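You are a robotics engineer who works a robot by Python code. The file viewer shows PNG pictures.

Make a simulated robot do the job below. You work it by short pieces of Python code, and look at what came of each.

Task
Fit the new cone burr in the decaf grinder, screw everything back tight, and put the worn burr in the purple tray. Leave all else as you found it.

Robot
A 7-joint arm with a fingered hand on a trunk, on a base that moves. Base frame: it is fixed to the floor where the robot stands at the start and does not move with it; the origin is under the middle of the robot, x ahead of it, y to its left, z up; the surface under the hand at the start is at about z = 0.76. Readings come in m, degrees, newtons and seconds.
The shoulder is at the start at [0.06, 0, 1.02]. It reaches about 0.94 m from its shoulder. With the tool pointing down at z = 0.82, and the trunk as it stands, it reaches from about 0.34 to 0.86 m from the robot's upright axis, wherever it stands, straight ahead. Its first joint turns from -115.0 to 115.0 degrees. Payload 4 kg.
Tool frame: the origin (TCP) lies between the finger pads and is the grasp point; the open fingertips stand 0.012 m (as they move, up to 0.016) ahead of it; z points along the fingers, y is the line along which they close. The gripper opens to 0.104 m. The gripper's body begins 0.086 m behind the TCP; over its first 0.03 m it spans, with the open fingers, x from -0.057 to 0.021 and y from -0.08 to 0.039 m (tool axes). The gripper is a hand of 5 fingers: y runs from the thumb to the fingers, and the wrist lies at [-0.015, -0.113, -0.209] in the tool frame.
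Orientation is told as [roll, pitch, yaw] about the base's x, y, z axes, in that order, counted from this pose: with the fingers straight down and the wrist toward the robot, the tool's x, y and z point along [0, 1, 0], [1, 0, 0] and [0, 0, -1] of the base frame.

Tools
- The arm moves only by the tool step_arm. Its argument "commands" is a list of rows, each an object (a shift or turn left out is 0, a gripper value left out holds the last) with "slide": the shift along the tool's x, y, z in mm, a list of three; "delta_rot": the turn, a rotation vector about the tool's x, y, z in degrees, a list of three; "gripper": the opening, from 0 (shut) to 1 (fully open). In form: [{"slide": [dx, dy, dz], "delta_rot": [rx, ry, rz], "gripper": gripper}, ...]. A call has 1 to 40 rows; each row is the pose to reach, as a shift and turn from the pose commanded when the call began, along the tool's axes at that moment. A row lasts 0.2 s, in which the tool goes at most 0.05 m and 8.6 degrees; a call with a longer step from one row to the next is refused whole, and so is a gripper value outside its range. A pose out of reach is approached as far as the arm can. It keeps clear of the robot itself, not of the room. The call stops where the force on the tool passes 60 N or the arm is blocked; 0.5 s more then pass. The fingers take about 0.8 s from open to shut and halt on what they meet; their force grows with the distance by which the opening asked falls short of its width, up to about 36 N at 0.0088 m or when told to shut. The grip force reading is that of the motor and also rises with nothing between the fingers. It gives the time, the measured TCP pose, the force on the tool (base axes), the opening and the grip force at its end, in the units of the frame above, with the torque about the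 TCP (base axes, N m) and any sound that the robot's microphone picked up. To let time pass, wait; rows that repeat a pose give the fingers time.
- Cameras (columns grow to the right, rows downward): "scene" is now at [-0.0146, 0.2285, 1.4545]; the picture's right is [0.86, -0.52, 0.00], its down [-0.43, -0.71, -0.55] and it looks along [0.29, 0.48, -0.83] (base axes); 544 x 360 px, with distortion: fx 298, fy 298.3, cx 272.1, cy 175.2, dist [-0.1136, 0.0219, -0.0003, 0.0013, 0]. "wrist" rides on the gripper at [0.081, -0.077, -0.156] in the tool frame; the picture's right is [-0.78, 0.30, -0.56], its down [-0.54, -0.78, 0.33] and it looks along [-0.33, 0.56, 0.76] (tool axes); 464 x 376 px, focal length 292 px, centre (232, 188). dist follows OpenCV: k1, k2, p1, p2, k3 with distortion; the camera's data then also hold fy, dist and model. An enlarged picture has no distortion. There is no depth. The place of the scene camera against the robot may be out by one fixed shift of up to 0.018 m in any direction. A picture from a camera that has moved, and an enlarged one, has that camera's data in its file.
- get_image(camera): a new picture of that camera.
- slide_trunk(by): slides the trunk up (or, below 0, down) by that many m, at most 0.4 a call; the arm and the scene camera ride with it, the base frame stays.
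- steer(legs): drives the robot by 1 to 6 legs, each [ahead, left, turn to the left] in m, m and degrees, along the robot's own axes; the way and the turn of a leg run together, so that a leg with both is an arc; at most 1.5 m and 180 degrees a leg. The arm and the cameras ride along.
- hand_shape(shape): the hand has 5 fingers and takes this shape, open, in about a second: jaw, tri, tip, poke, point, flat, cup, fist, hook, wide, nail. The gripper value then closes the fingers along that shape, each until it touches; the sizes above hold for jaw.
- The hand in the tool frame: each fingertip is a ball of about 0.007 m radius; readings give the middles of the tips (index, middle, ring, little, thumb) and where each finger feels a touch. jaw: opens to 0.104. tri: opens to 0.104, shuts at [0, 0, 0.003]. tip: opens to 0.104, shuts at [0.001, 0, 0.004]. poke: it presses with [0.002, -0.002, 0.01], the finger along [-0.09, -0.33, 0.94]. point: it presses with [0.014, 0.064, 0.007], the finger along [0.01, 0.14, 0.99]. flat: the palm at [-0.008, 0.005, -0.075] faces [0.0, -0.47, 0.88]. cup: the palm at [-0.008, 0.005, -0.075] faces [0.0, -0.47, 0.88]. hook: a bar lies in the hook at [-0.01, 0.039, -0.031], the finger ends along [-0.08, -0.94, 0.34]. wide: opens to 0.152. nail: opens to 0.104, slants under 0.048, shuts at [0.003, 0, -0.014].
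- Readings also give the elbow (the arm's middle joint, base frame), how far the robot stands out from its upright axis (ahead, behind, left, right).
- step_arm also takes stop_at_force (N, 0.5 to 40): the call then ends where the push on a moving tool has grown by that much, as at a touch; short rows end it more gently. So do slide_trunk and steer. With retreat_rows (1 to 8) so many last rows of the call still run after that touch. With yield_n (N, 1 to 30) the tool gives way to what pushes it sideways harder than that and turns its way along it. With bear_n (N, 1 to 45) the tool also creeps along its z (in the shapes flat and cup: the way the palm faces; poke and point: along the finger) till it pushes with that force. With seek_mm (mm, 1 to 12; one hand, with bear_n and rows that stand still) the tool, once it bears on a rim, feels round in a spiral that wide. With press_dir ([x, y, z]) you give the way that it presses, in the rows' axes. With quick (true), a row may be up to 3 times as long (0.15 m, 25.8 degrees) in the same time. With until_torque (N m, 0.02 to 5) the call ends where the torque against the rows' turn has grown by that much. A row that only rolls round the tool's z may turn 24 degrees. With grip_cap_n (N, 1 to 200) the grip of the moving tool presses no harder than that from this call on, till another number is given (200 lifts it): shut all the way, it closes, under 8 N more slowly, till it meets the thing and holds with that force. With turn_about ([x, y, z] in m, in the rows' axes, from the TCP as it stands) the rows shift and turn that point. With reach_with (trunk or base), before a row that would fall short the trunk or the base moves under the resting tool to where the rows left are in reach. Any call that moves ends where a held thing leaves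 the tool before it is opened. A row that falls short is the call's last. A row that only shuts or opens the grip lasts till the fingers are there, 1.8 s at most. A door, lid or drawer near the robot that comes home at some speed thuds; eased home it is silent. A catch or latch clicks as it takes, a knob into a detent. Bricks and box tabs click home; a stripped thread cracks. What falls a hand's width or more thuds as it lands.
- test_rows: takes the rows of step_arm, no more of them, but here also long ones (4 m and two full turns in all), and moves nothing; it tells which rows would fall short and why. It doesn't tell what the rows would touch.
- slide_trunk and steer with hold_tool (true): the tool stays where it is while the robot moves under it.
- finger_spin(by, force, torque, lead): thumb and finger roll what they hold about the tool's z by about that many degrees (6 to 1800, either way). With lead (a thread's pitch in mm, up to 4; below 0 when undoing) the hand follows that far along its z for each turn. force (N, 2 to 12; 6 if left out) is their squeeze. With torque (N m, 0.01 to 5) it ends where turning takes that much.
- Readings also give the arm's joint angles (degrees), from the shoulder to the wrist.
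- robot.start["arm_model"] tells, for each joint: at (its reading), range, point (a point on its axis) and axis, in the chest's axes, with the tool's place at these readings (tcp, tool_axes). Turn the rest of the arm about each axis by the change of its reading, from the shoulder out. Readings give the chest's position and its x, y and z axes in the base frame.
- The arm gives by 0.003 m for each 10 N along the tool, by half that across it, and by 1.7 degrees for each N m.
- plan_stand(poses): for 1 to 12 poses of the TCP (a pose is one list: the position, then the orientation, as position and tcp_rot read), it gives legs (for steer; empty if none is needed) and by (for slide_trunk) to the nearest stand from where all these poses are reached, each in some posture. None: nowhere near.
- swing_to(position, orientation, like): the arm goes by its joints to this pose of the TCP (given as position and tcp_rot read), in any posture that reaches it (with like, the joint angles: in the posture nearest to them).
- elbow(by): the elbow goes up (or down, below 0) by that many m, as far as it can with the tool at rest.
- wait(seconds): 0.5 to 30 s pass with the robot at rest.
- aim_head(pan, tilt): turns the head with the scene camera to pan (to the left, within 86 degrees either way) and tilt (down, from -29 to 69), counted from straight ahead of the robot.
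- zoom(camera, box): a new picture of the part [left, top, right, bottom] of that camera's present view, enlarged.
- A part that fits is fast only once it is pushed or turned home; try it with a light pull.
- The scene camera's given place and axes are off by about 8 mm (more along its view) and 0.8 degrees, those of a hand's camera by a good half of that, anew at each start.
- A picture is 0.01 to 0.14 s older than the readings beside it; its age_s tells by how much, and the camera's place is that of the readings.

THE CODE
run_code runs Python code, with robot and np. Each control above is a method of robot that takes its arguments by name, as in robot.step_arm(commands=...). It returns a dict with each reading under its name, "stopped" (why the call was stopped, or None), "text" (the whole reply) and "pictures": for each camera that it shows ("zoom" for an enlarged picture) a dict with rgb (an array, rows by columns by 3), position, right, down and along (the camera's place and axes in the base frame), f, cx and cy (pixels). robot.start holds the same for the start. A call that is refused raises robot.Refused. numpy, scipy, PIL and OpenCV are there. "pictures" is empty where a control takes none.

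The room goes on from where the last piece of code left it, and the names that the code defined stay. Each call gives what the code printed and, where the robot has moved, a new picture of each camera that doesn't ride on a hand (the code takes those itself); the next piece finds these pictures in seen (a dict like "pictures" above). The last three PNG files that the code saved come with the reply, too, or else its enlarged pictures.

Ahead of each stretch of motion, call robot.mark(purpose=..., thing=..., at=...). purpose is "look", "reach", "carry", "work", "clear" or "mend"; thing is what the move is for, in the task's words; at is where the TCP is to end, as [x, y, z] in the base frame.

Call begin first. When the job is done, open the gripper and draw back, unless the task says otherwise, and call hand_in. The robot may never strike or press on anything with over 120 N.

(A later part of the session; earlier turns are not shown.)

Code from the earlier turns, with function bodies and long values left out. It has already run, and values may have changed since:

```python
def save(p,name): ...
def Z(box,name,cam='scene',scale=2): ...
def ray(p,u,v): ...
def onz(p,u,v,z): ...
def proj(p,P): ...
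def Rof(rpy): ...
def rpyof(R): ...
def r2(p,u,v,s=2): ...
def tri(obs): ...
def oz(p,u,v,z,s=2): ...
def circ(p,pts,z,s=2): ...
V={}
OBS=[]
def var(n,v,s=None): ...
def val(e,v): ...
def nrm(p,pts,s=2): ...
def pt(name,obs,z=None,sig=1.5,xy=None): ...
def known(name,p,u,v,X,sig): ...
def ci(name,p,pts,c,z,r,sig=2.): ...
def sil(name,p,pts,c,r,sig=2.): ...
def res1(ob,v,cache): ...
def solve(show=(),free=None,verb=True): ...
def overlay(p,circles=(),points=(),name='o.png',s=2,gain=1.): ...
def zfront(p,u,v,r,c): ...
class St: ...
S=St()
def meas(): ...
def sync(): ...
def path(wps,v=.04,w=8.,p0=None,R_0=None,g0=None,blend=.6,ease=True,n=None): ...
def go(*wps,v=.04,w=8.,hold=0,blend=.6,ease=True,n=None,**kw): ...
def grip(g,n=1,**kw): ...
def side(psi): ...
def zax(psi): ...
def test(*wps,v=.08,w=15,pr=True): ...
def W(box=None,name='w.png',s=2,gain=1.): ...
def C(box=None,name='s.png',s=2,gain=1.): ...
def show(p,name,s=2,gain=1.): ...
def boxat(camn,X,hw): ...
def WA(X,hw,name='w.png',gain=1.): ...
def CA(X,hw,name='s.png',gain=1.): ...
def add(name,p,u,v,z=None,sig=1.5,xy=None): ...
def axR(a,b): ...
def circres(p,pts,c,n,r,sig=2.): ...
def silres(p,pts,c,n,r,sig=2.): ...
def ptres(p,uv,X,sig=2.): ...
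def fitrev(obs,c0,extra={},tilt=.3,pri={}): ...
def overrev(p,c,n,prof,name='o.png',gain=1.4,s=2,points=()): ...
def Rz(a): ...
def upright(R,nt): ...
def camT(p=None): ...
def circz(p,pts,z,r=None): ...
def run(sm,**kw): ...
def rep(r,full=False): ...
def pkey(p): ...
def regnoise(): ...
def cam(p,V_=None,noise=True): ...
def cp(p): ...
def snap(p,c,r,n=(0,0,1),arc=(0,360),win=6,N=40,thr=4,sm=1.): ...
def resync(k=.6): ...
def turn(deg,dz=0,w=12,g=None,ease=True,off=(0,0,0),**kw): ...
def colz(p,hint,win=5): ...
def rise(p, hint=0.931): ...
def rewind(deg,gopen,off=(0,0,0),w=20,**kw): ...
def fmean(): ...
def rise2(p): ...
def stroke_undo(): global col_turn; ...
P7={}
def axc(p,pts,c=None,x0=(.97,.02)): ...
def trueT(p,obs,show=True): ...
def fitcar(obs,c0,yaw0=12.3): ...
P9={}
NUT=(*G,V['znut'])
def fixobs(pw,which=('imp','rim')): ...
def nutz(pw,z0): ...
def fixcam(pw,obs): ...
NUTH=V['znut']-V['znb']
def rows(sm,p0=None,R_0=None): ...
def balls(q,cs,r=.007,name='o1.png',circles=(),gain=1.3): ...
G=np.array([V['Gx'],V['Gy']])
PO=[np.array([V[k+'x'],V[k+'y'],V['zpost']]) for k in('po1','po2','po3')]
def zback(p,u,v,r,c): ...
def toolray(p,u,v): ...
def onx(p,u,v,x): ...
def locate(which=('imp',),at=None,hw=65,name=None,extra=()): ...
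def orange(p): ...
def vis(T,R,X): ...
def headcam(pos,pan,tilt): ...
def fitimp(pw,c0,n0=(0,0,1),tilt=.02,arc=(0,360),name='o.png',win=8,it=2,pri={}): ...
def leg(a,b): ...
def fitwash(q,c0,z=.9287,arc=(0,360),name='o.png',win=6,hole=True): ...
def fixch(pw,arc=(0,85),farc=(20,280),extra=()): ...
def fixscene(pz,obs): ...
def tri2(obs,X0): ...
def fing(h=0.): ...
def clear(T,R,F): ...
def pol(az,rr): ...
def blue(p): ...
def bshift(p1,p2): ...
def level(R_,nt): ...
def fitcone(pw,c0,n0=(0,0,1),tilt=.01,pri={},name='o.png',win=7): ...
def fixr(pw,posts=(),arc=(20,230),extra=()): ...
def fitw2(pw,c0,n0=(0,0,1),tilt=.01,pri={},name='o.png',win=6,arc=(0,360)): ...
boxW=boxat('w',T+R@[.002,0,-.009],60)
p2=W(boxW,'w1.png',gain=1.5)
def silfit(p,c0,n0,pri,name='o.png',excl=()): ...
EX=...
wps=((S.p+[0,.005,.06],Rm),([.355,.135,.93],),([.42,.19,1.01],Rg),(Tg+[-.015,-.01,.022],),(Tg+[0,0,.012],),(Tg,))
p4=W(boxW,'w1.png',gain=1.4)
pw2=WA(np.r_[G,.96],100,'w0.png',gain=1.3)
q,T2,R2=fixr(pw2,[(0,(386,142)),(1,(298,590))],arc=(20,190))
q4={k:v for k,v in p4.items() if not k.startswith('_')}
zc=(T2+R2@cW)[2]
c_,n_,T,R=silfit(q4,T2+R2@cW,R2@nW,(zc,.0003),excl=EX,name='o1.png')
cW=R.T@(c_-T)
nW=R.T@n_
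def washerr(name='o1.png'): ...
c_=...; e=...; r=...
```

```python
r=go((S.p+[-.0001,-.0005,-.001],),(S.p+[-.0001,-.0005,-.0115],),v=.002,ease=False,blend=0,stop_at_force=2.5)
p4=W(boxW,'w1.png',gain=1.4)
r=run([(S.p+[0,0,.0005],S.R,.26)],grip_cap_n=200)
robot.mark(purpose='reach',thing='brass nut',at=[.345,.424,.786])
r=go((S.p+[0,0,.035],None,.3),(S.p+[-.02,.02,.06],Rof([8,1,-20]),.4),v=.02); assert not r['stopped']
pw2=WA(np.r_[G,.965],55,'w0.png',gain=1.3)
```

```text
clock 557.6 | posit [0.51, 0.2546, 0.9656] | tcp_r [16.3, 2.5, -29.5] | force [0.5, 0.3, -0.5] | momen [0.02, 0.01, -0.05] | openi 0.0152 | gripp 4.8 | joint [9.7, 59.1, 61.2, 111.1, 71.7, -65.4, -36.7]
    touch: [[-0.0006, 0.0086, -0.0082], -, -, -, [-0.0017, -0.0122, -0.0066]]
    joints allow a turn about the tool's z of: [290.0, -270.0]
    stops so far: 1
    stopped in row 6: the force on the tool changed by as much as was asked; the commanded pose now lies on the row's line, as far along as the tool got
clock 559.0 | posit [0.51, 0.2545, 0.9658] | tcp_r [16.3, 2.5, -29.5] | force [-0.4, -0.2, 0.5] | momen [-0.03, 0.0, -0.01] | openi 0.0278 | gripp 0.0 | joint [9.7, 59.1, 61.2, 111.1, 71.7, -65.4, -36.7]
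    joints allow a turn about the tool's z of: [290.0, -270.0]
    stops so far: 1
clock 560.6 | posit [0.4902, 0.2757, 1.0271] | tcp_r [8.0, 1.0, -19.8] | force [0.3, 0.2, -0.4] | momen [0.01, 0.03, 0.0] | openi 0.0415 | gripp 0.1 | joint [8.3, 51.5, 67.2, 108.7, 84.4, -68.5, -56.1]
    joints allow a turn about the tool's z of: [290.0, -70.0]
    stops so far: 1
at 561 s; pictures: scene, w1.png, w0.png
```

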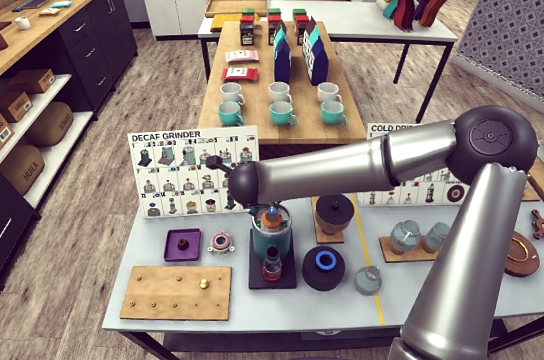

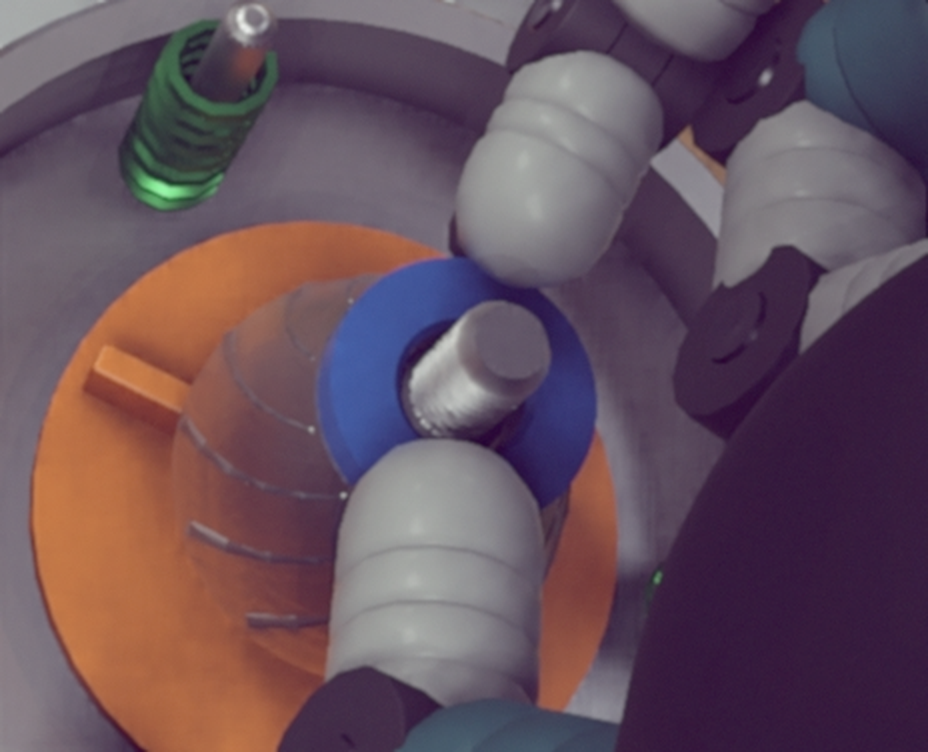

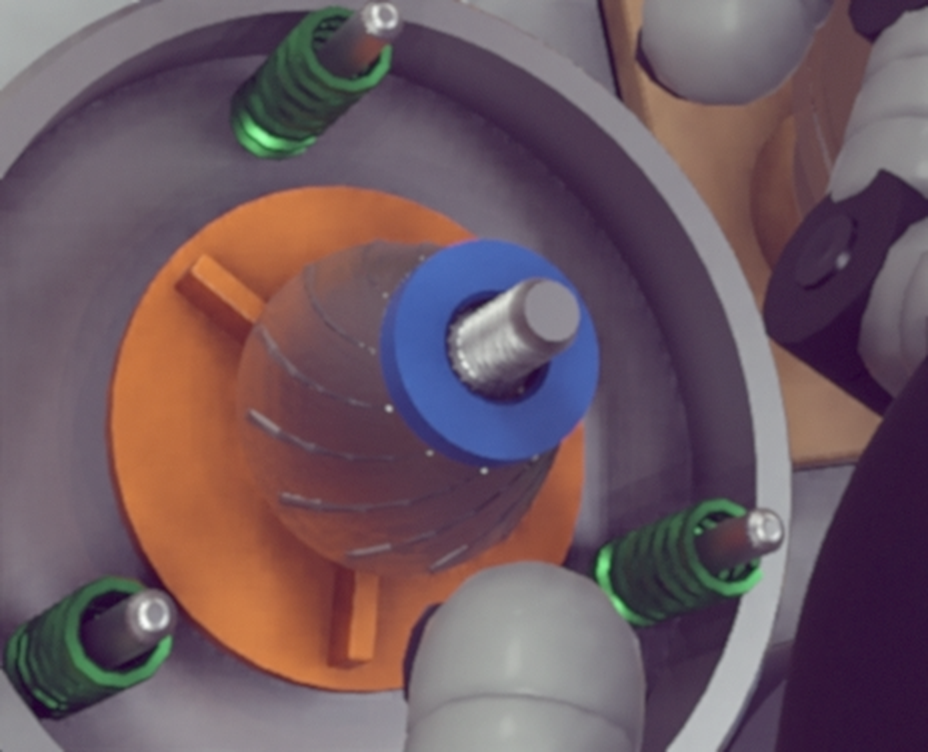

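```python
q,T2,R2=fixcam(pw2,[((380,19),(*PO[0][:2],.9597),None,1.5),((152,613),(*PO[1][:2],.9597),None,1.5),((764,529),(*PO[2][:2],.9597),None,1.5),((549,312),(*G,.9862),None,1.5)])
print('washer top',axc(q,snap(q,(*G,.9724),.0116,arc=(200,400),win=6,N=24),x0=(.9724,.0116)))
pics=[]
def scan(nme,v,d=0):
    if isinstance(v,dict) and 'rgb' in v: pics.append((v.get('r',{}).get('clock',-1),nme,v))
    elif d<2 and isinstance(v,(list,tuple)) and len(v)<400:
        for i,a in enumerate(v): scan(f'{nme}[{i}]',a,d+1)
    elif d<2 and isinstance(v,dict) and len(v)<400:
        for k,a in list(v.items()): scan(f'{nme}[{k!r}]',a,d+1)
for k,v in list(globals().items()):
    if not k.startswith('__') and k!='pics': scan(k,v)
seenid=set()
for t,nme,v in sorted(pics,key=lambda a:a[0]):
    if id(v['rgb']) in seenid: continue
    seenid.add(id(v['rgb']))
    if t<330: print(t,nme,v.get('cam'),round(v['f']),np.round(v.get('r',{}).get('position',[0,0,0]),3),int(blue(v).sum()))
```

```text
true TCP [0.4903 0.2748 1.0268] corr [-0.9573 -0.262   0.1806] rms 0.92
washer top (array([0.9726, 0.0116]), np.float64(1.3))
-1 seen['scene'] None 298 [0 0 0] 2889
-1 sc s 298 [0 0 0] 1344
-1 P0['board'] s 834 [0 0 0] 300
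-1 P0['new'] s 2647 [0 0 0] 4
-1 P0['gr'] s 684 [0 0 0] 7303
-1 w w 292 [0 0 0] 8971
-1 S1 s 298 [0 0 0] 2580
-1 P1['gr'] s 1108 [0 0 0] 2307
-1 P1['gr2'] s 1105 [0 0 0] 8020
-1 P1['hold'] s 1308 [0 0 0] 2962
-1 P1['board'] s 858 [0 0 0] 20
-1 P1['hop'] s 1320 [0 0 0] 3147
-1 P1['card'] s 1569 [0 0 0] 1045
-1 PW['fing'] w 751 [0 0 0] 8754
-1 PW['thumb'] w 1041 [0 0 0] 10718
-1 PW['gr'] w 435 [0 0 0] 14434
-1 st['pictures']['wrist'] None 292 [0 0 0] 8869
8.7 OBS[56]['p'] s 801 [0.422 0.174 1.087] 3745
8.7 OBS[71]['p'] s 1135 [0.422 0.174 1.087] 5046
8.7 OBS[78]['p'] w 685 [0.422 0.174 1.087] 6517
8.7 P2['w'] w 292 [0.422 0.174 1.087] 10451
10.5 P3['w'] w 292 [0.51  0.256 1.09 ] 7514
10.5 P3['s'] s 1137 [0.51  0.256 1.09 ] 4506
12.3 P3['w2'] w 292 [0.51  0.256 1.09 ] 7834
12.3 P3['s2'] s 1137 [0.51  0.256 1.09 ] 4990
14.6 P3['w3'] w 292 [0.509 0.253 1.127] 8138
14.6 P3['s3'] s 1137 [0.509 0.253 1.127] 6661
14.6 P3['wl'] w 535 [0.509 0.253 1.127] 15151
14.6 P3['wsp'] w 1230 [0.509 0.253 1.127] 58114
14.6 P3['ssp'] s 2693 [0.509 0.253 1.127] 26057
18.0 OBS[82]['p'] w 1128 [0.618 0.074 0.91 ] 28008
18.0 OBS[84]['p'] s 1305 [0.618 0.074 0.91 ] 6950
18.0 OBS[86]['p'] s 2361 [0.618 0.074 0.91 ] 19309
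18.0 P4['wl'] w 535 [0.618 0.074 0.91 ] 14600
20.4 P4['wsp2'] w 1128 [0.615 0.07  0.884] 28558
20.4 P4['s2'] s 1972 [0.615 0.07  0.884] 2094
23.4 P4['wsp3'] w 1128 [0.614 0.07  0.872] 28994
23.4 P4['s3'] s 1972 [0.614 0.07  0.872] 2053
30.2 OBS[91]['p'] w 615 [0.511 0.254 1.048] 22420
30.2 OBS[95]['p'] w 292 [0.511 0.254 1.048] 10658
30.2 OBS[100]['p'] s 799 [0.511 0.254 1.048] 7376
34.8 P5['w2'] w 520 [0.508 0.255 1.001] 22782
34.8 P5['s2'] s 1334 [0.508 0.255 1.001] 12807
37.0 P5['w3'] w 520 [0.51  0.254 1.   ] 23114
37.0 P5['s3'] s 1320 [0.51  0.254 1.   ] 13040
40.2 P5['w4'] w 520 [0.51  0.253 1.001] 22417
40.2 P5['s4'] s 1320 [0.51  0.253 1.001] 12111
51.3 P5['w5'] w 520 [0.511 0.254 1.002] 22827
51.3 P5['s5'] s 1320 [0.511 0.254 1.002] 11159
52.3 P5['s6'] s 1320 [0.511 0.254 1.002] 11026
63.2 P5['s7'] s 1320 [0.509 0.253 1.004] 11061
84.8 P6['s'] s 832 [0.51  0.254 1.009] 4314
84.8 P6['s2'] s 843 [0.51  0.254 1.009] 5829
84.8 P6['w'] w 520 [0.51  0.254 1.009] 22930
92.0 OBS[103]['p'] s 2206 [0.46  0.088 0.832] 2897
92.0 OBS[112]['p'] s 3211 [0.46  0.088 0.832] 800
92.0 P7['w'] w 292 [0.46  0.088 0.832] 21198
92.0 P7['card'] s 2864 [0.46  0.088 0.832] 918
98.6 OBS[102]['p'] w 752 [0.509 0.255 1.034] 14003
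98.6 OBS[104]['p'] s 1453 [0.509 0.255 1.034] 4789
98.6 OBS[119]['p'] w 292 [0.509 0.255 1.034] 5453
104.3 P8['wz2'] w 615 [0.51  0.256 0.968] 12644
104.3 P8['s2'] s 1997 [0.51  0.256 0.968] 9120
106.9 P8['wz3'] w 613 [0.509 0.253 0.964] 10492
106.9 P8['s3'] s 1997 [0.509 0.253 0.964] 8141
109.8 P8['wz4'] w 520 [0.51  0.252 1.02 ] 7590
109.8 P8['s4'] s 2004 [0.51  0.252 1.02 ] 6210
115.0 P9['w'] w 520 [0.491 0.413 0.777] 9905
115.0 P9['s'] s 2689 [0.491 0.413 0.777] 767
116.5 P9['w2'] w 520 [0.491 0.415 0.777] 11191
120.4 OBS[122]['p'] w 962 [0.509 0.252 1.035] 12379
120.4 OBS[123]['p'] s 2689 [0.509 0.252 1.035] 4910
122.0 P9['w4'] w 962 [0.51  0.253 0.987] 10562
122.8 P9['w5'] w 967 [0.508 0.255 0.988] 10323
124.9 P9['w6'] w 967 [0.508 0.253 0.986] 6429
124.9 P9['s6'] s 2653 [0.508 0.253 0.986] 4519
126.5 P9['w7'] w 967 [0.509 0.26  0.987] 3966
126.5 P9['s7'] s 2689 [0.509 0.26  0.987] 3396
189.3 P9['w8'] w 967 [0.509 0.253 0.99 ] 6103
189.3 P9['s8'] s 2653 [0.509 0.253 0.99 ] 3604
246.3 P9['w9'] w 962 [0.508 0.254 0.998] 6845
246.3 P9['s9'] s 2653 [0.508 0.254 0.998] 2974
250.1 OBS[138]['p'] w 967 [0.345 0.422 0.799] 0
250.1 OBS[141]['p'] w 1687 [0.345 0.422 0.799] 0
250.1 OBS[142]['p'] w 292 [0.345 0.422 0.799] 872
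250.1 P10['s'] s 3220 [0.345 0.422 0.799] 326
252.1 P10['wn'] w 1128 [0.345 0.424 0.786] 1516
253.7 P10['wn2'] w 1128 [0.345 0.423 0.786] 658
256.9 OBS[147]['p'] w 1041 [0.51  0.255 0.998] 12031
256.9 OBS[150]['p'] s 3220 [0.51  0.255 0.998] 5354
258.4 P11['w2'] w 1218 [0.509 0.254 0.974] 15889
258.4 P11['s2'] s 3220 [0.509 0.254 0.974] 5868
260.4 P11['w3'] w 1230 [0.51  0.254 0.976] 15684
262.1 P11['w4'] w 1230 [0.51  0.255 1.   ] 17795
265.6 OBS[161]['p'] w 1353 [0.273 0.488 0.807] 16547
265.6 P12['wb'] w 1128 [0.273 0.488 0.807] 12395
265.6 P12['s'] s 3220 [0.273 0.488 0.807] 516
267.6 P12['w2'] w 1353 [0.273 0.491 0.786] 16582
269.2 OBS[186]['p'] w 1353 [0.273 0.49  0.786] 16405
272.9 OBS[172]['p'] s 1806 [0.51  0.252 0.987] 1828
272.9 P13['w'] w 1034 [0.51  0.252 0.987] 3404
274.2 P13['w2'] w 1034 [0.509 0.256 0.962] 4563
276.0 P13['w3'] w 1041 [0.509 0.256 0.962] 6715
278.7 OBS[164]['p'] s 3220 [0.509 0.255 1.012] 2460
278.7 OBS[167]['p'] w 962 [0.509 0.255 1.012] 4297
278.7 P13['tray'] s 2189 [0.509 0.255 1.012] 65
283.7 P14['w'] w 615 [0.462 0.539 0.781] 4386
287.6 OBS[180]['p'] w 1128 [0.348 0.507 0.82 ] 1664
288.9 P15['w2'] w 1128 [0.35  0.508 0.796] 982
290.5 P15['w3'] w 1128 [0.35  0.507 0.796] 1543
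295.2 P16['w'] w 962 [0.51  0.256 1.011] 4272
295.2 P16['s'] s 3220 [0.51  0.256 1.011] 2523
298.6 P16['w2'] w 1041 [0.511 0.254 0.964] 6780
298.6 P16['s2'] s 3220 [0.511 0.254 0.964] 4988
300.2 P16['w3'] w 1041 [0.511 0.253 0.963] 3938
304.5 OBS[183]['p'] w 1353 [0.274 0.492 0.804] 16232
307.8 P17['w2'] w 1353 [0.272 0.49  0.784] 17443
312.6 P18['w'] w 1034 [0.509 0.256 1.002] 13306
312.6 P18['s'] s 3130 [0.509 0.256 1.002] 4591
314.6 P18['w2'] w 1230 [0.51  0.252 0.982] 9976
314.6 P19['s'] s 2864 [0.51  0.252 0.982] 4339
314.6 P19['w'] w 292 [0.51  0.252 0.982] 9706
317.8 ps s 3028 [0.535 0.24  1.013] 6868
317.8 P19['w2'] w 1041 [0.535 0.24  1.013] 10574
317.8 P19['tipw'] w 588 [0.535 0.24  1.013] 14599
321.0 P19['nailw'] w 588 [0.535 0.24  1.013] 14646
321.0 P19['nails'] s 2666 [0.535 0.24  1.013] 8330
321.0 Z1 w 2675 [0.535 0.24  1.013] 11
321.0 Z2 w 2238 [0.535 0.24  1.013] 11202
321.0 Z3 s 3980 [0.535 0.24  1.013] 10524
at 561 s; pictures: none, as the robot has not moved
```

```python
show(OBS[147]['p'],'a1.png',2,1.3); show(OBS[161]['p'],'a2.png',2,1.3); show(P7['card'],'a3.png',2,1.0)
```

```text
at 561 s; pictures: a1.png, a2.png, a3.png
```

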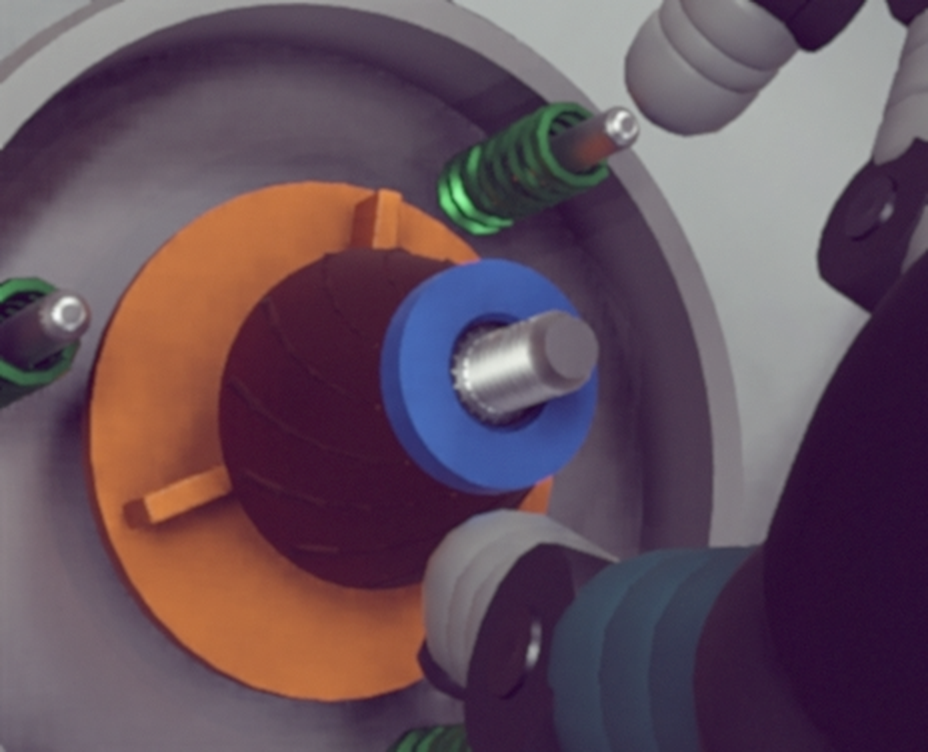

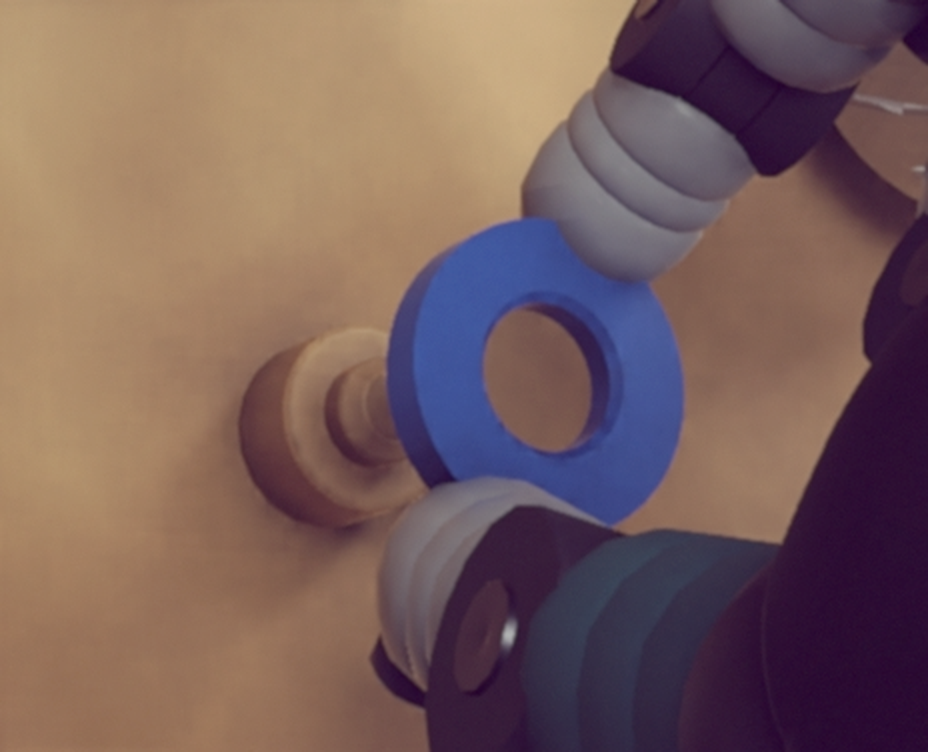

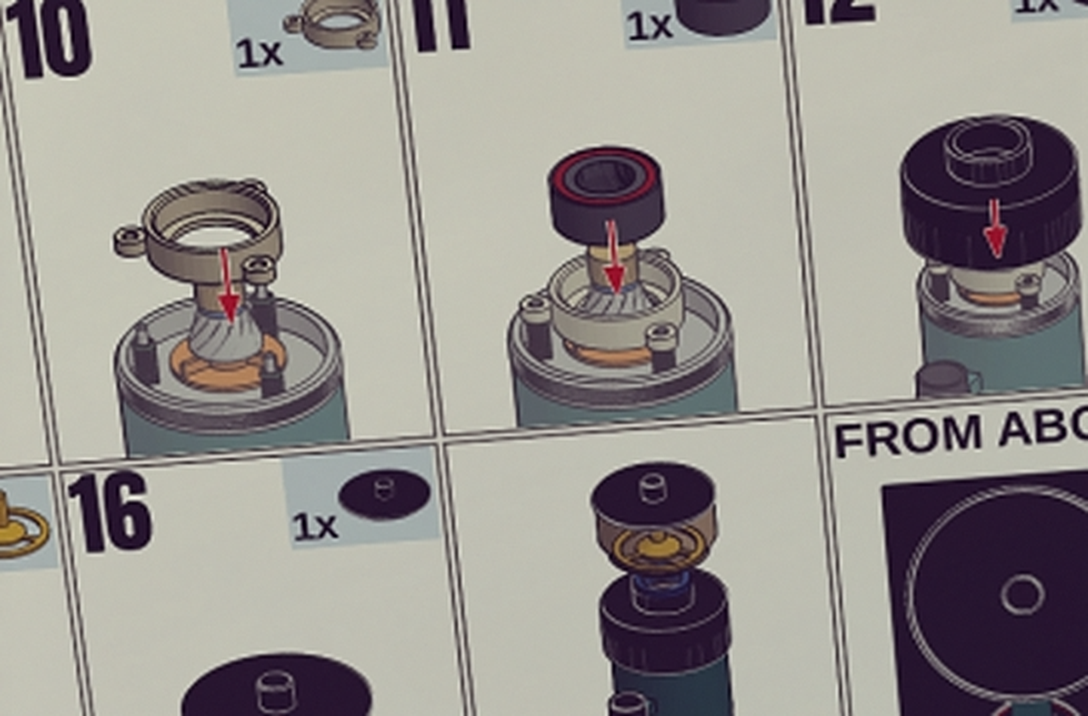

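```python
std=('clock','position','tcp_rot','force:','moment','opening','gripper_force','shape','fingertips','joint angles','elbow','trunk travel','robot x','stands out','chest','head pan','joints allow','mean force')
for l in S.log:
    if 120<=l['clock']<=256: print(l['clock'],l['position'],l['tcp_rot'],l['force'],l['moment'],l['opening'],l['gripper_force'],' / '.join(x for x in l['text'].split('\n') if not x.startswith(std)))
print(NUT,NUTH,V['rnut'])
show(P9['w6'],'a1.png',2,1.3); show(P9['w9'],'a2.png',2,1.3); show(OBS[138]['p'],'a3.png',2,1.2)
```

```text
120.4 [0.5093, 0.2516, 1.0353] [0.1, 0.2, -59.9] [-0.4, 0.0, -0.6] [-0.03, 0.02, 0.01] 0.0961 0.1 
122.0 [0.5102, 0.253, 0.9874] [0.0, 0.2, -59.9] [-0.5, 0.9, -0.2] [0.05, 0.0, -0.04] 0.0446 0.0 
122.8 [0.5083, 0.255, 0.9877] [0.0, 0.2, -59.9] [-0.2, 0.2, -0.1] [0.04, 0.03, 0.01] 0.0301 0.1 
124.9 [0.508, 0.2532, 0.9864] [0.0, -0.1, -36.2] [-5.2, -4.1, 0.5] [-0.06, -0.02, -0.24] 0.0156 30.3 touch: [[0.0016, 0.0124, 0.0044], -, -, -, [0.0036, -0.0109, 0.0022]]
126.5 [0.5093, 0.2595, 0.9871] [0.5, -0.1, -20.8] [0.4, 4.4, -0.2] [0.07, -0.09, 0.02] 0.0173 36.3 touch: [[0.0007, 0.0118, 0.0028], -, -, -, [-0.0079, -0.0089, 0.0002]]
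128.7 [0.5094, 0.2595, 0.9872] [0.5, -0.1, -20.7] [0.7, -0.4, -0.2] [-0.03, 0.02, -0.02] 0.0372 0.1 
189.3 [0.5086, 0.2534, 0.9901] [-0.2, -0.4, -20.3] [0.3, 0.1, 0.0] [0.0, 0.0, -0.01] 0.0324 0.1 fingers rolled: -720.0 / strokes: 5
246.3 [0.5078, 0.2544, 0.9983] [-0.9, 0.1, 20.5] [0.4, 0.5, -1.3] [-0.02, -0.03, 0.0] 0.0209 6.1 touch: [[0.0005, 0.0131, 0.0037], -, -, -, [0.0, -0.0115, 0.0021]] / fingers rolled: -760.0 / strokes: 5 / stopped: it has come off its thread and is still held
250.1 [0.3452, 0.4224, 0.7986] [-1.1, -0.8, 30.1] [-0.5, -0.1, -0.4] [-0.01, 0.01, 0.02] 0.0187 36.1 touch: [[0.0004, 0.0144, 0.0028], -, -, -, [-0.0022, -0.008, 0.0016]]
252.1 [0.3451, 0.4237, 0.7864] [-1.1, -0.8, 30.1] [0.9, -0.1, 0.5] [0.03, 0.0, 0.01] 0.0204 10.0 touch: [[0.0015, 0.0118, 0.0031], -, -, -, [0.0007, -0.0106, 0.0021]] / stopped in row 7: the force on the tool changed by as much as was asked; the commanded pose now lies on the row's line, as far along as the tool got
253.7 [0.3451, 0.4234, 0.7862] [-1.1, -0.8, 30.1] [-0.4, -0.4, 0.5] [0.01, -0.01, -0.03] 0.0434 0.0 
(np.float64(0.5089895471651072), np.float64(0.2545054059815838), 0.989981431543627) 0.016625456501733082 0.01224946289486624
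at 561 s; pictures: a1.png, a2.png, a3.png
```

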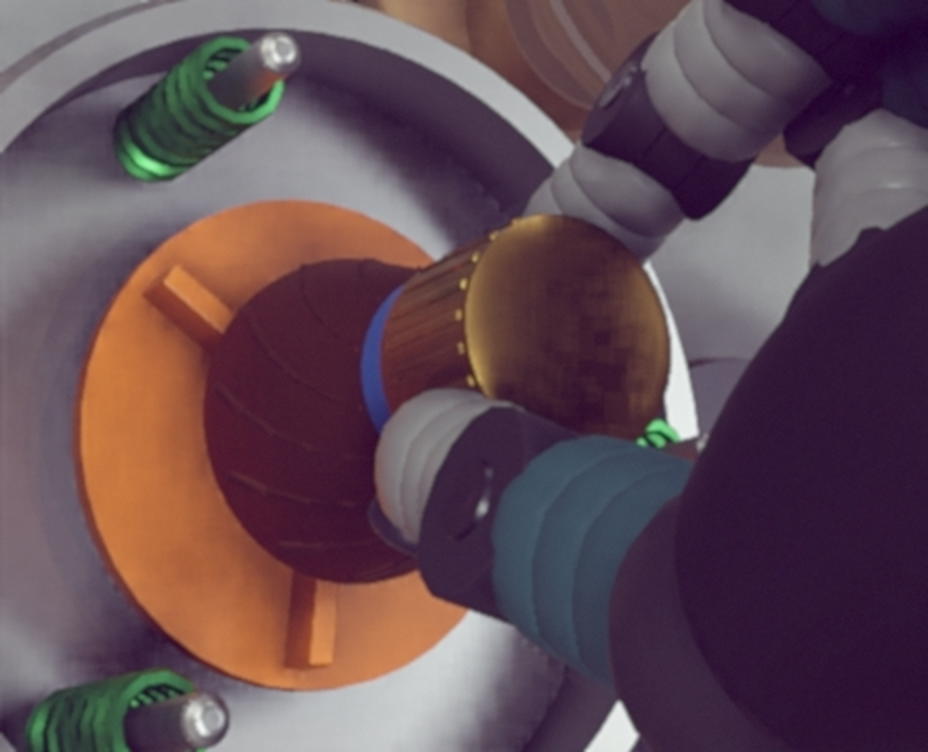

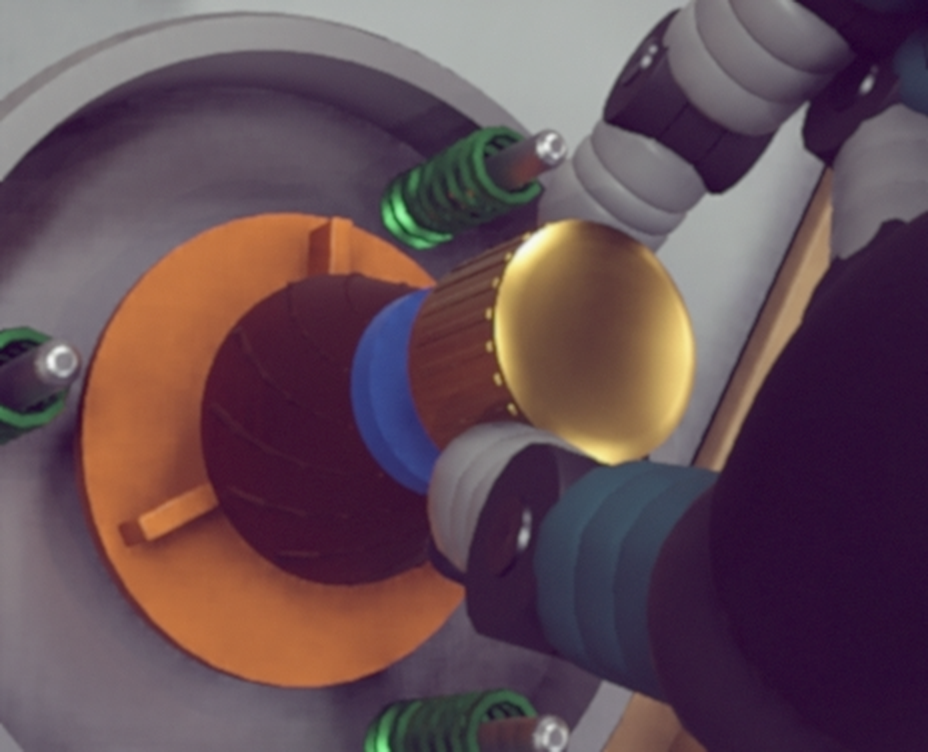

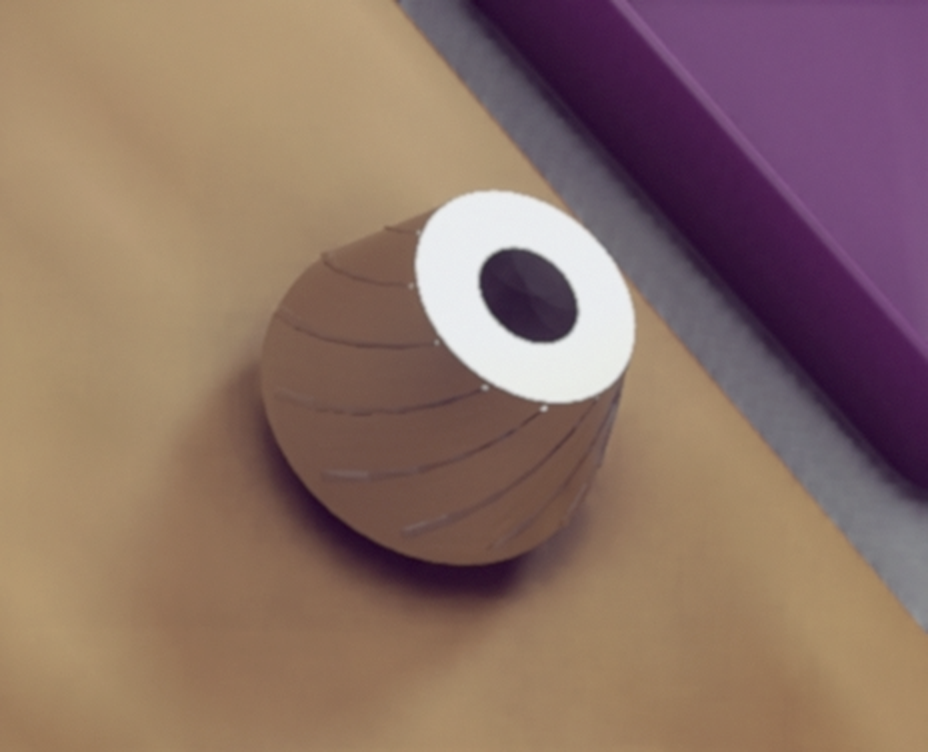

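```python
Rn=Rof([0,0,20]); Tn=np.array([.3452,.4237,.7842])
robot.mark(purpose='reach',thing='brass nut',at=[float(x) for x in Tn])
r=rep(robot.hand_shape(shape='tip')); S.g=1.
wps=(([.41,.36,1.01],Rof([0,0,5]),.6),([.35,.42,.92],Rn,.4),(Tn+[0,0,.028],Rn,.34))
sm,t=test(*wps,(Tn,)); assert 'every row' in t
r=go(*wps,v=.04,blend=.5,grip_cap_n=200); assert not r['stopped'] and 'out of reach' not in r['text']
pw=WA(Tn,60,'w0.png',gain=1.2)
```

```text
clock 561.5 | posit [0.4901, 0.2757, 1.027] | tcp_r [8.0, 1.1, -19.8] | force [-0.5, 1.0, -0.2] | momen [0.02, 0.01, -0.02] | openi 0.092 | gripp 0.2 | joint [8.3, 51.5, 67.2, 108.8, 84.4, -68.5, -56.0]
    stops so far: 1
6 every row is in reach

clock 564.3 | posit [0.3451, 0.4247, 0.8134] | tcp_r [0.3, 0.1, 20.3] | force [0.4, 0.6, -0.1] | momen [-0.04, 0.01, 0.04] | openi 0.0366 | gripp 0.0 | joint [-23.8, 78.6, 49.7, 102.6, 52.6, -63.5, -55.0]
    joints allow a turn about the tool's z of: [270.0, -230.0]
    stops so far: 1
at 564 s; pictures: scene, w0.png
```

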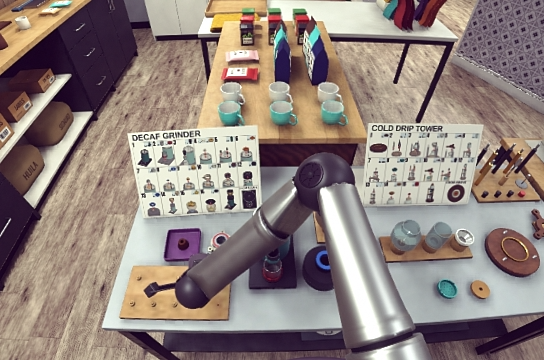

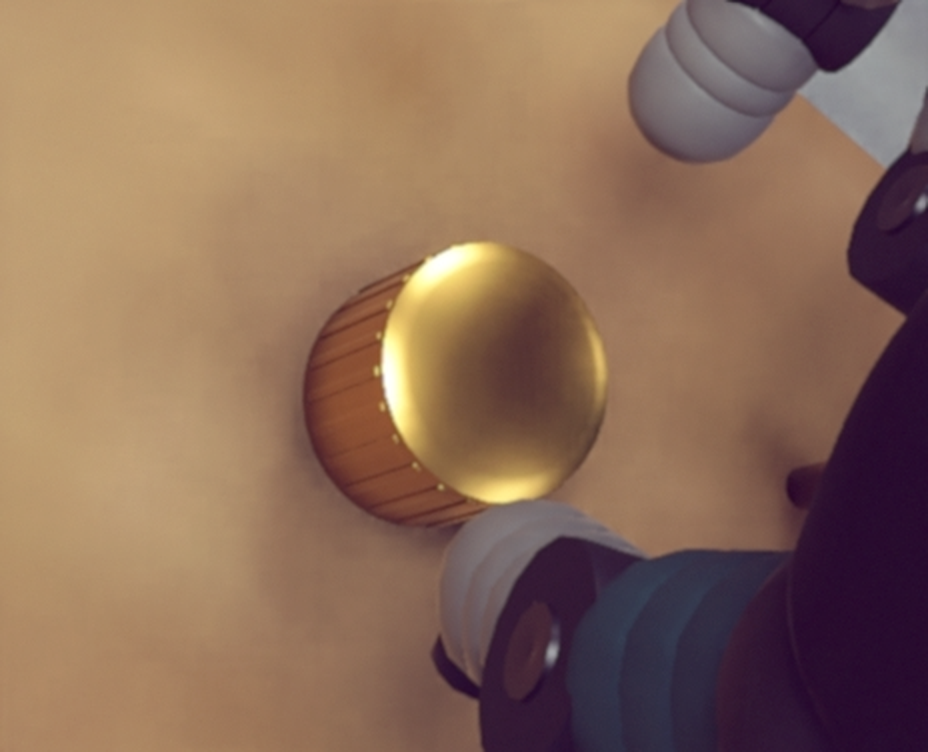

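```python
RN=V['rnut']
def fitnut(pw,c0,n0=(0,0,1),tilt=.01,pri={},name='o.png',win=7,bot=True):
    c,n=np.array(c0,float),np.array(n0,float); az=np.degrees(np.arctan2(*(np.array(pw['position'])[:2]-c[:2])[::-1]))
    for w in (win,3):
        obs=[('c',pw,snap(pw,c,RN,n=n,win=w,N=36,thr=4),0,RN)]
        if bot: obs.append(('c',pw,snap(pw,c-NUTH*n,.0124,n=n,arc=(az-70,az+30),win=w,N=16,thr=3),-NUTH,.0124))
        c,n,_=fitrev([o for o in obs if len(o[2])],c,tilt=tilt,pri=pri)
    overrev(pw,c,n,[(0,RN),(-NUTH,.0124)],name=name)
    T,R=camT(pw); print('in tool (mm): top',(R.T@(c-T)*1000).round(1),'bottom',(R.T@(c-NUTH*n-T)*1000).round(1),'n',(R.T@n).round(3)); return c,n,T,R
c,n,T,R=fitnut(pw,oz(cp(pw),496,372,.7866),pri={'z':(.7862,.0008)},name='o1.png'); print(T,S.p)
ct=R.T@(c-T); tg=S.p+S.R@np.array([(ct[0]-.0004)*.6,(ct[1]+.001)*.6,0]); tg[2]=.7842
r=go((tg,None,.31),v=.008,stop_at_force=3)
boxN=boxat('w',S.p+[0,0,-.002],60); pw=W(boxN,None); c,n,T,R=fitnut(pw,c,pri={'z':(.7862,.0008)}); ct=R.T@(c-T)
if abs(ct[0]-.0004)<.0012 and abs(ct[1]+.001)<.002:
    r=grip(0,n=2,grip_cap_n=10); print(r['fingertips'])
    pw=W(boxN,None); c,n,T,R=fitnut(pw,c,pri={'z':(.7862,.0008)})
```

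```text
c [0.3471 0.4224 0.7859] sd [0.2327 0.1104 0.446 ] n [-0.0003  0.0037  1.    ] tilt 0.22 sd [0.3267 0.3217] {} rms 1.48
c [0.3468 0.4224 0.7864] sd [0.2124 0.1026 0.3971] n [-0.0013  0.0056  1.    ] tilt 0.33 sd [0.3224 0.3156] {} rms 0.55
in tool (mm): top [-1.3  1.2 27.5] bottom [-1.5  1.2 44.1] n [ 0.009 -0.001 -1.   ]
[0.3454 0.4232 0.8139] [0.3452 0.4237 0.8122]
clock 566.0 | posit [0.3482, 0.4227, 0.786] | tcp_r [0.3, 0.1, 20.3] | force [-0.1, 0.6, -0.1] | momen [0.02, 0.01, -0.02] | openi 0.0342 | gripp 0.0 | joint [-24.4, 82.9, 47.8, 99.9, 48.8, -62.8, -53.6]
    joints allow a turn about the tool's z of: [280.0, -230.0]
    stops so far: 1
c [0.3462 0.4218 0.7874] sd [0.2299 0.1049 0.3793] n [-0.0052  0.0008  1.    ] tilt 0.3 sd [0.3178 0.3235] {} rms 1.35
c [0.346  0.4219 0.7877] sd [0.2148 0.1017 0.3545] n [0.001  0.0046 1.    ] tilt 0.27 sd [0.304  0.2883] {} rms 0.68
in tool (mm): top [ 0.7 -0.7 -1.9] bottom [ 0.6 -0.7 14.7] n [ 0.008  0.001 -1.   ]
clock 567.8 | posit [0.348, 0.4225, 0.7855] | tcp_r [0.3, 0.1, 20.3] | force [-0.1, -1.2, 0.2] | momen [0.01, -0.03, -0.01] | openi 0.0189 | gripp 10.0 | joint [-24.5, 83.0, 47.7, 99.9, 48.8, -62.9, -53.5]
    mean force: [-0.06, -0.02, -0.1]
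    touch: [[0.0001, 0.0109, 0.0047], -, -, -, [0.0008, -0.0125, 0.0025]]
    joints allow a turn about the tool's z of: [280.0, -230.0]
    stops so far: 1
[[-0.0001, 0.0148, 0.0032], [-0.008, -0.0033, -0.0541], [-0.0253, -0.0069, -0.0622], [-0.0363, -0.0076, -0.0667], [0.0005, -0.0172, 0.0025]]
c [0.3467 0.4224 0.7875] sd [0.2138 0.1016 0.3495] n [-0.0021  0.0026  1.    ] tilt 0.19 sd [0.3134 0.301 ] {} rms 1.02
c [0.3467 0.4224 0.7876] sd [0.2141 0.1003 0.348 ] n [0.0024 0.0061 1.    ] tilt 0.38 sd [0.306  0.2948] {} rms 0.71
in tool (mm): top [ 1.1  0.4 -2.3] bottom [ 1.   0.4 14.3] n [ 0.009  0.003 -1.   ]
at 568 s; pictures: scene, o1.png, o.png
```

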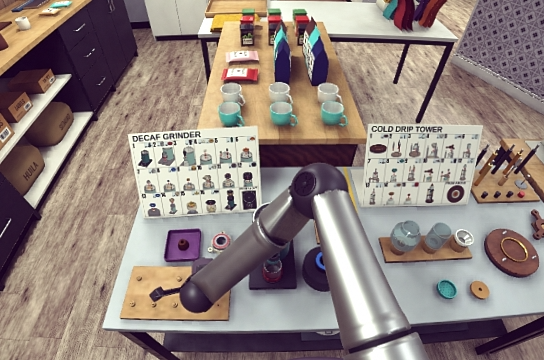

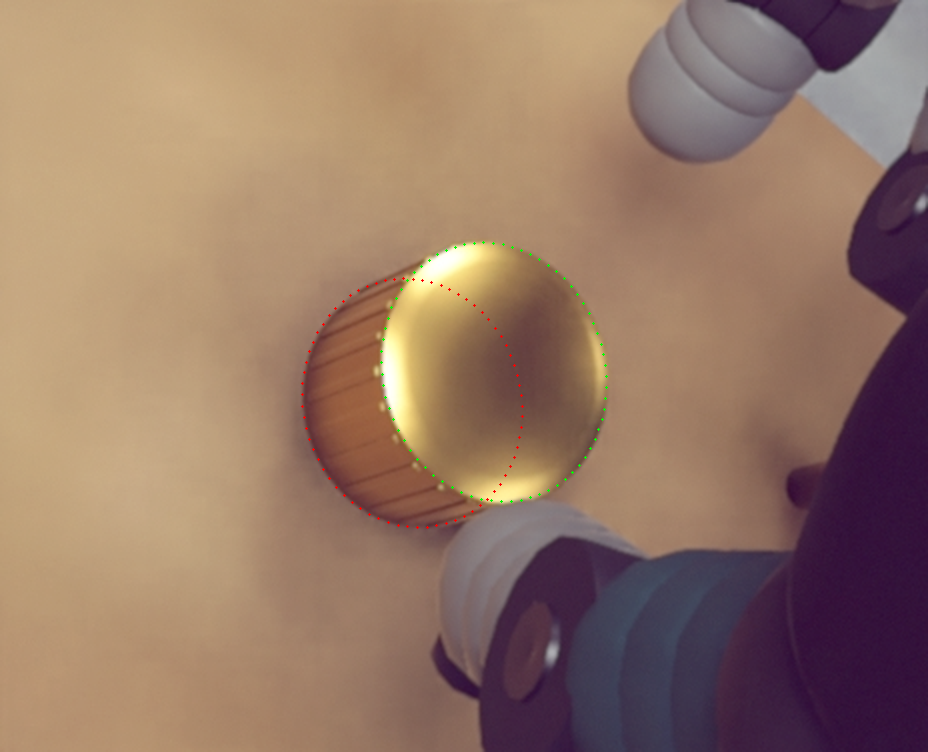

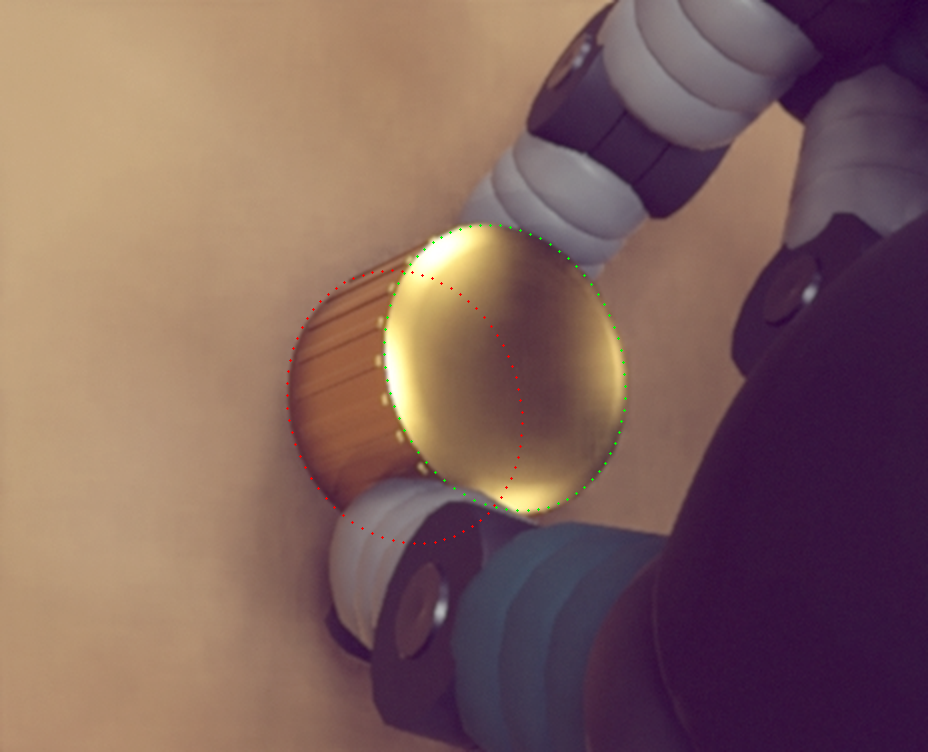

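```python
cN=R.T@(c-T); cN[1]-=.0005; bN=cN+[0,0,NUTH]
Tg=np.r_[G,.9902]-Rn@bN; print(Tg)
robot.mark(purpose='carry',thing='brass nut',at=[float(Tg[0]),float(Tg[1]),.993])
wps=((S.p+[0,0,.03],),([.36,.41,.93],),([.43,.33,1.025],),(Tg+[-.01,.01,.022],),(Tg+[0,0,.012],),(Tg,))
sm,t=test(*wps); assert 'every row' in t
r=go(*wps,v=.03,blend=.5); assert not r['stopped'] and 'out of reach' not in r['text']
pw=W(boxN,None); T,R=camT(pw); c,n,T,R=fitnut(pw,T+R@cN,tilt=.1,name='o1.png',win=6); cN=R.T@(c-T); nN=R.T@n
pw2=WA(np.r_[G,.96],100,'w0.png',gain=1.3); q,T2,R2=fixr(pw2,arc=(40,230))
cb=T2+R2@(cN-NUTH*nN); print('bottom',cb,'err',(G-cb[:2])*1000,'cmd',S.p,'n',R2@nN)
pz=CA(np.r_[G,.985],18,'c1.png',gain=1.3)
```

```text
[0.5095 0.2531 1.0045]
6 every row is in reach

clock 571.5 | posit [0.5106, 0.2529, 1.005] | tcp_r [0.3, 0.1, 20.3] | force [0.0, -0.3, -0.4] | momen [-0.02, 0.0, 0.0] | openi 0.0192 | gripp 10.2 | joint [19.9, 53.2, 66.1, 111.4, 76.5, -44.2, -96.5]
    touch: [[0.0002, 0.0115, 0.0048], -, -, -, [0.0007, -0.0116, 0.0016]]
    joints allow a turn about the tool's z of: [330.0, -40.0]
    stops so far: 1
c [0.5096 0.2542 1.0074] sd [0.2273 0.111  0.3655] n [-0.0109  0.0204  0.9997] tilt 1.33 sd [0.4863 0.4716] {} rms 1.44
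c [0.5097 0.2543 1.0075] sd [0.2174 0.1034 0.3533] n [0.0048 0.0236 0.9997] tilt 1.38 sd [0.3643 0.3524] {} rms 0.81
in tool (mm): top [ 1.4  0.8 -2.6] bottom [ 1.   0.6 14. ] n [ 0.027  0.01  -1.   ]
true TCP [0.5098 0.2528 1.0056] corr [0.3565 0.0385 0.7412] rms 0.16
true TCP [0.5098 0.2528 1.0056] corr [0.3533 0.0409 0.7408] rms 0.16
bottom [0.51   0.254  0.9916] err [-0.9744  0.1602] cmd [0.5095 0.2531 1.0045] n [0.0048 0.0236 0.9997]
at 571 s; pictures: scene, o1.png, w0.png, c1.png
```

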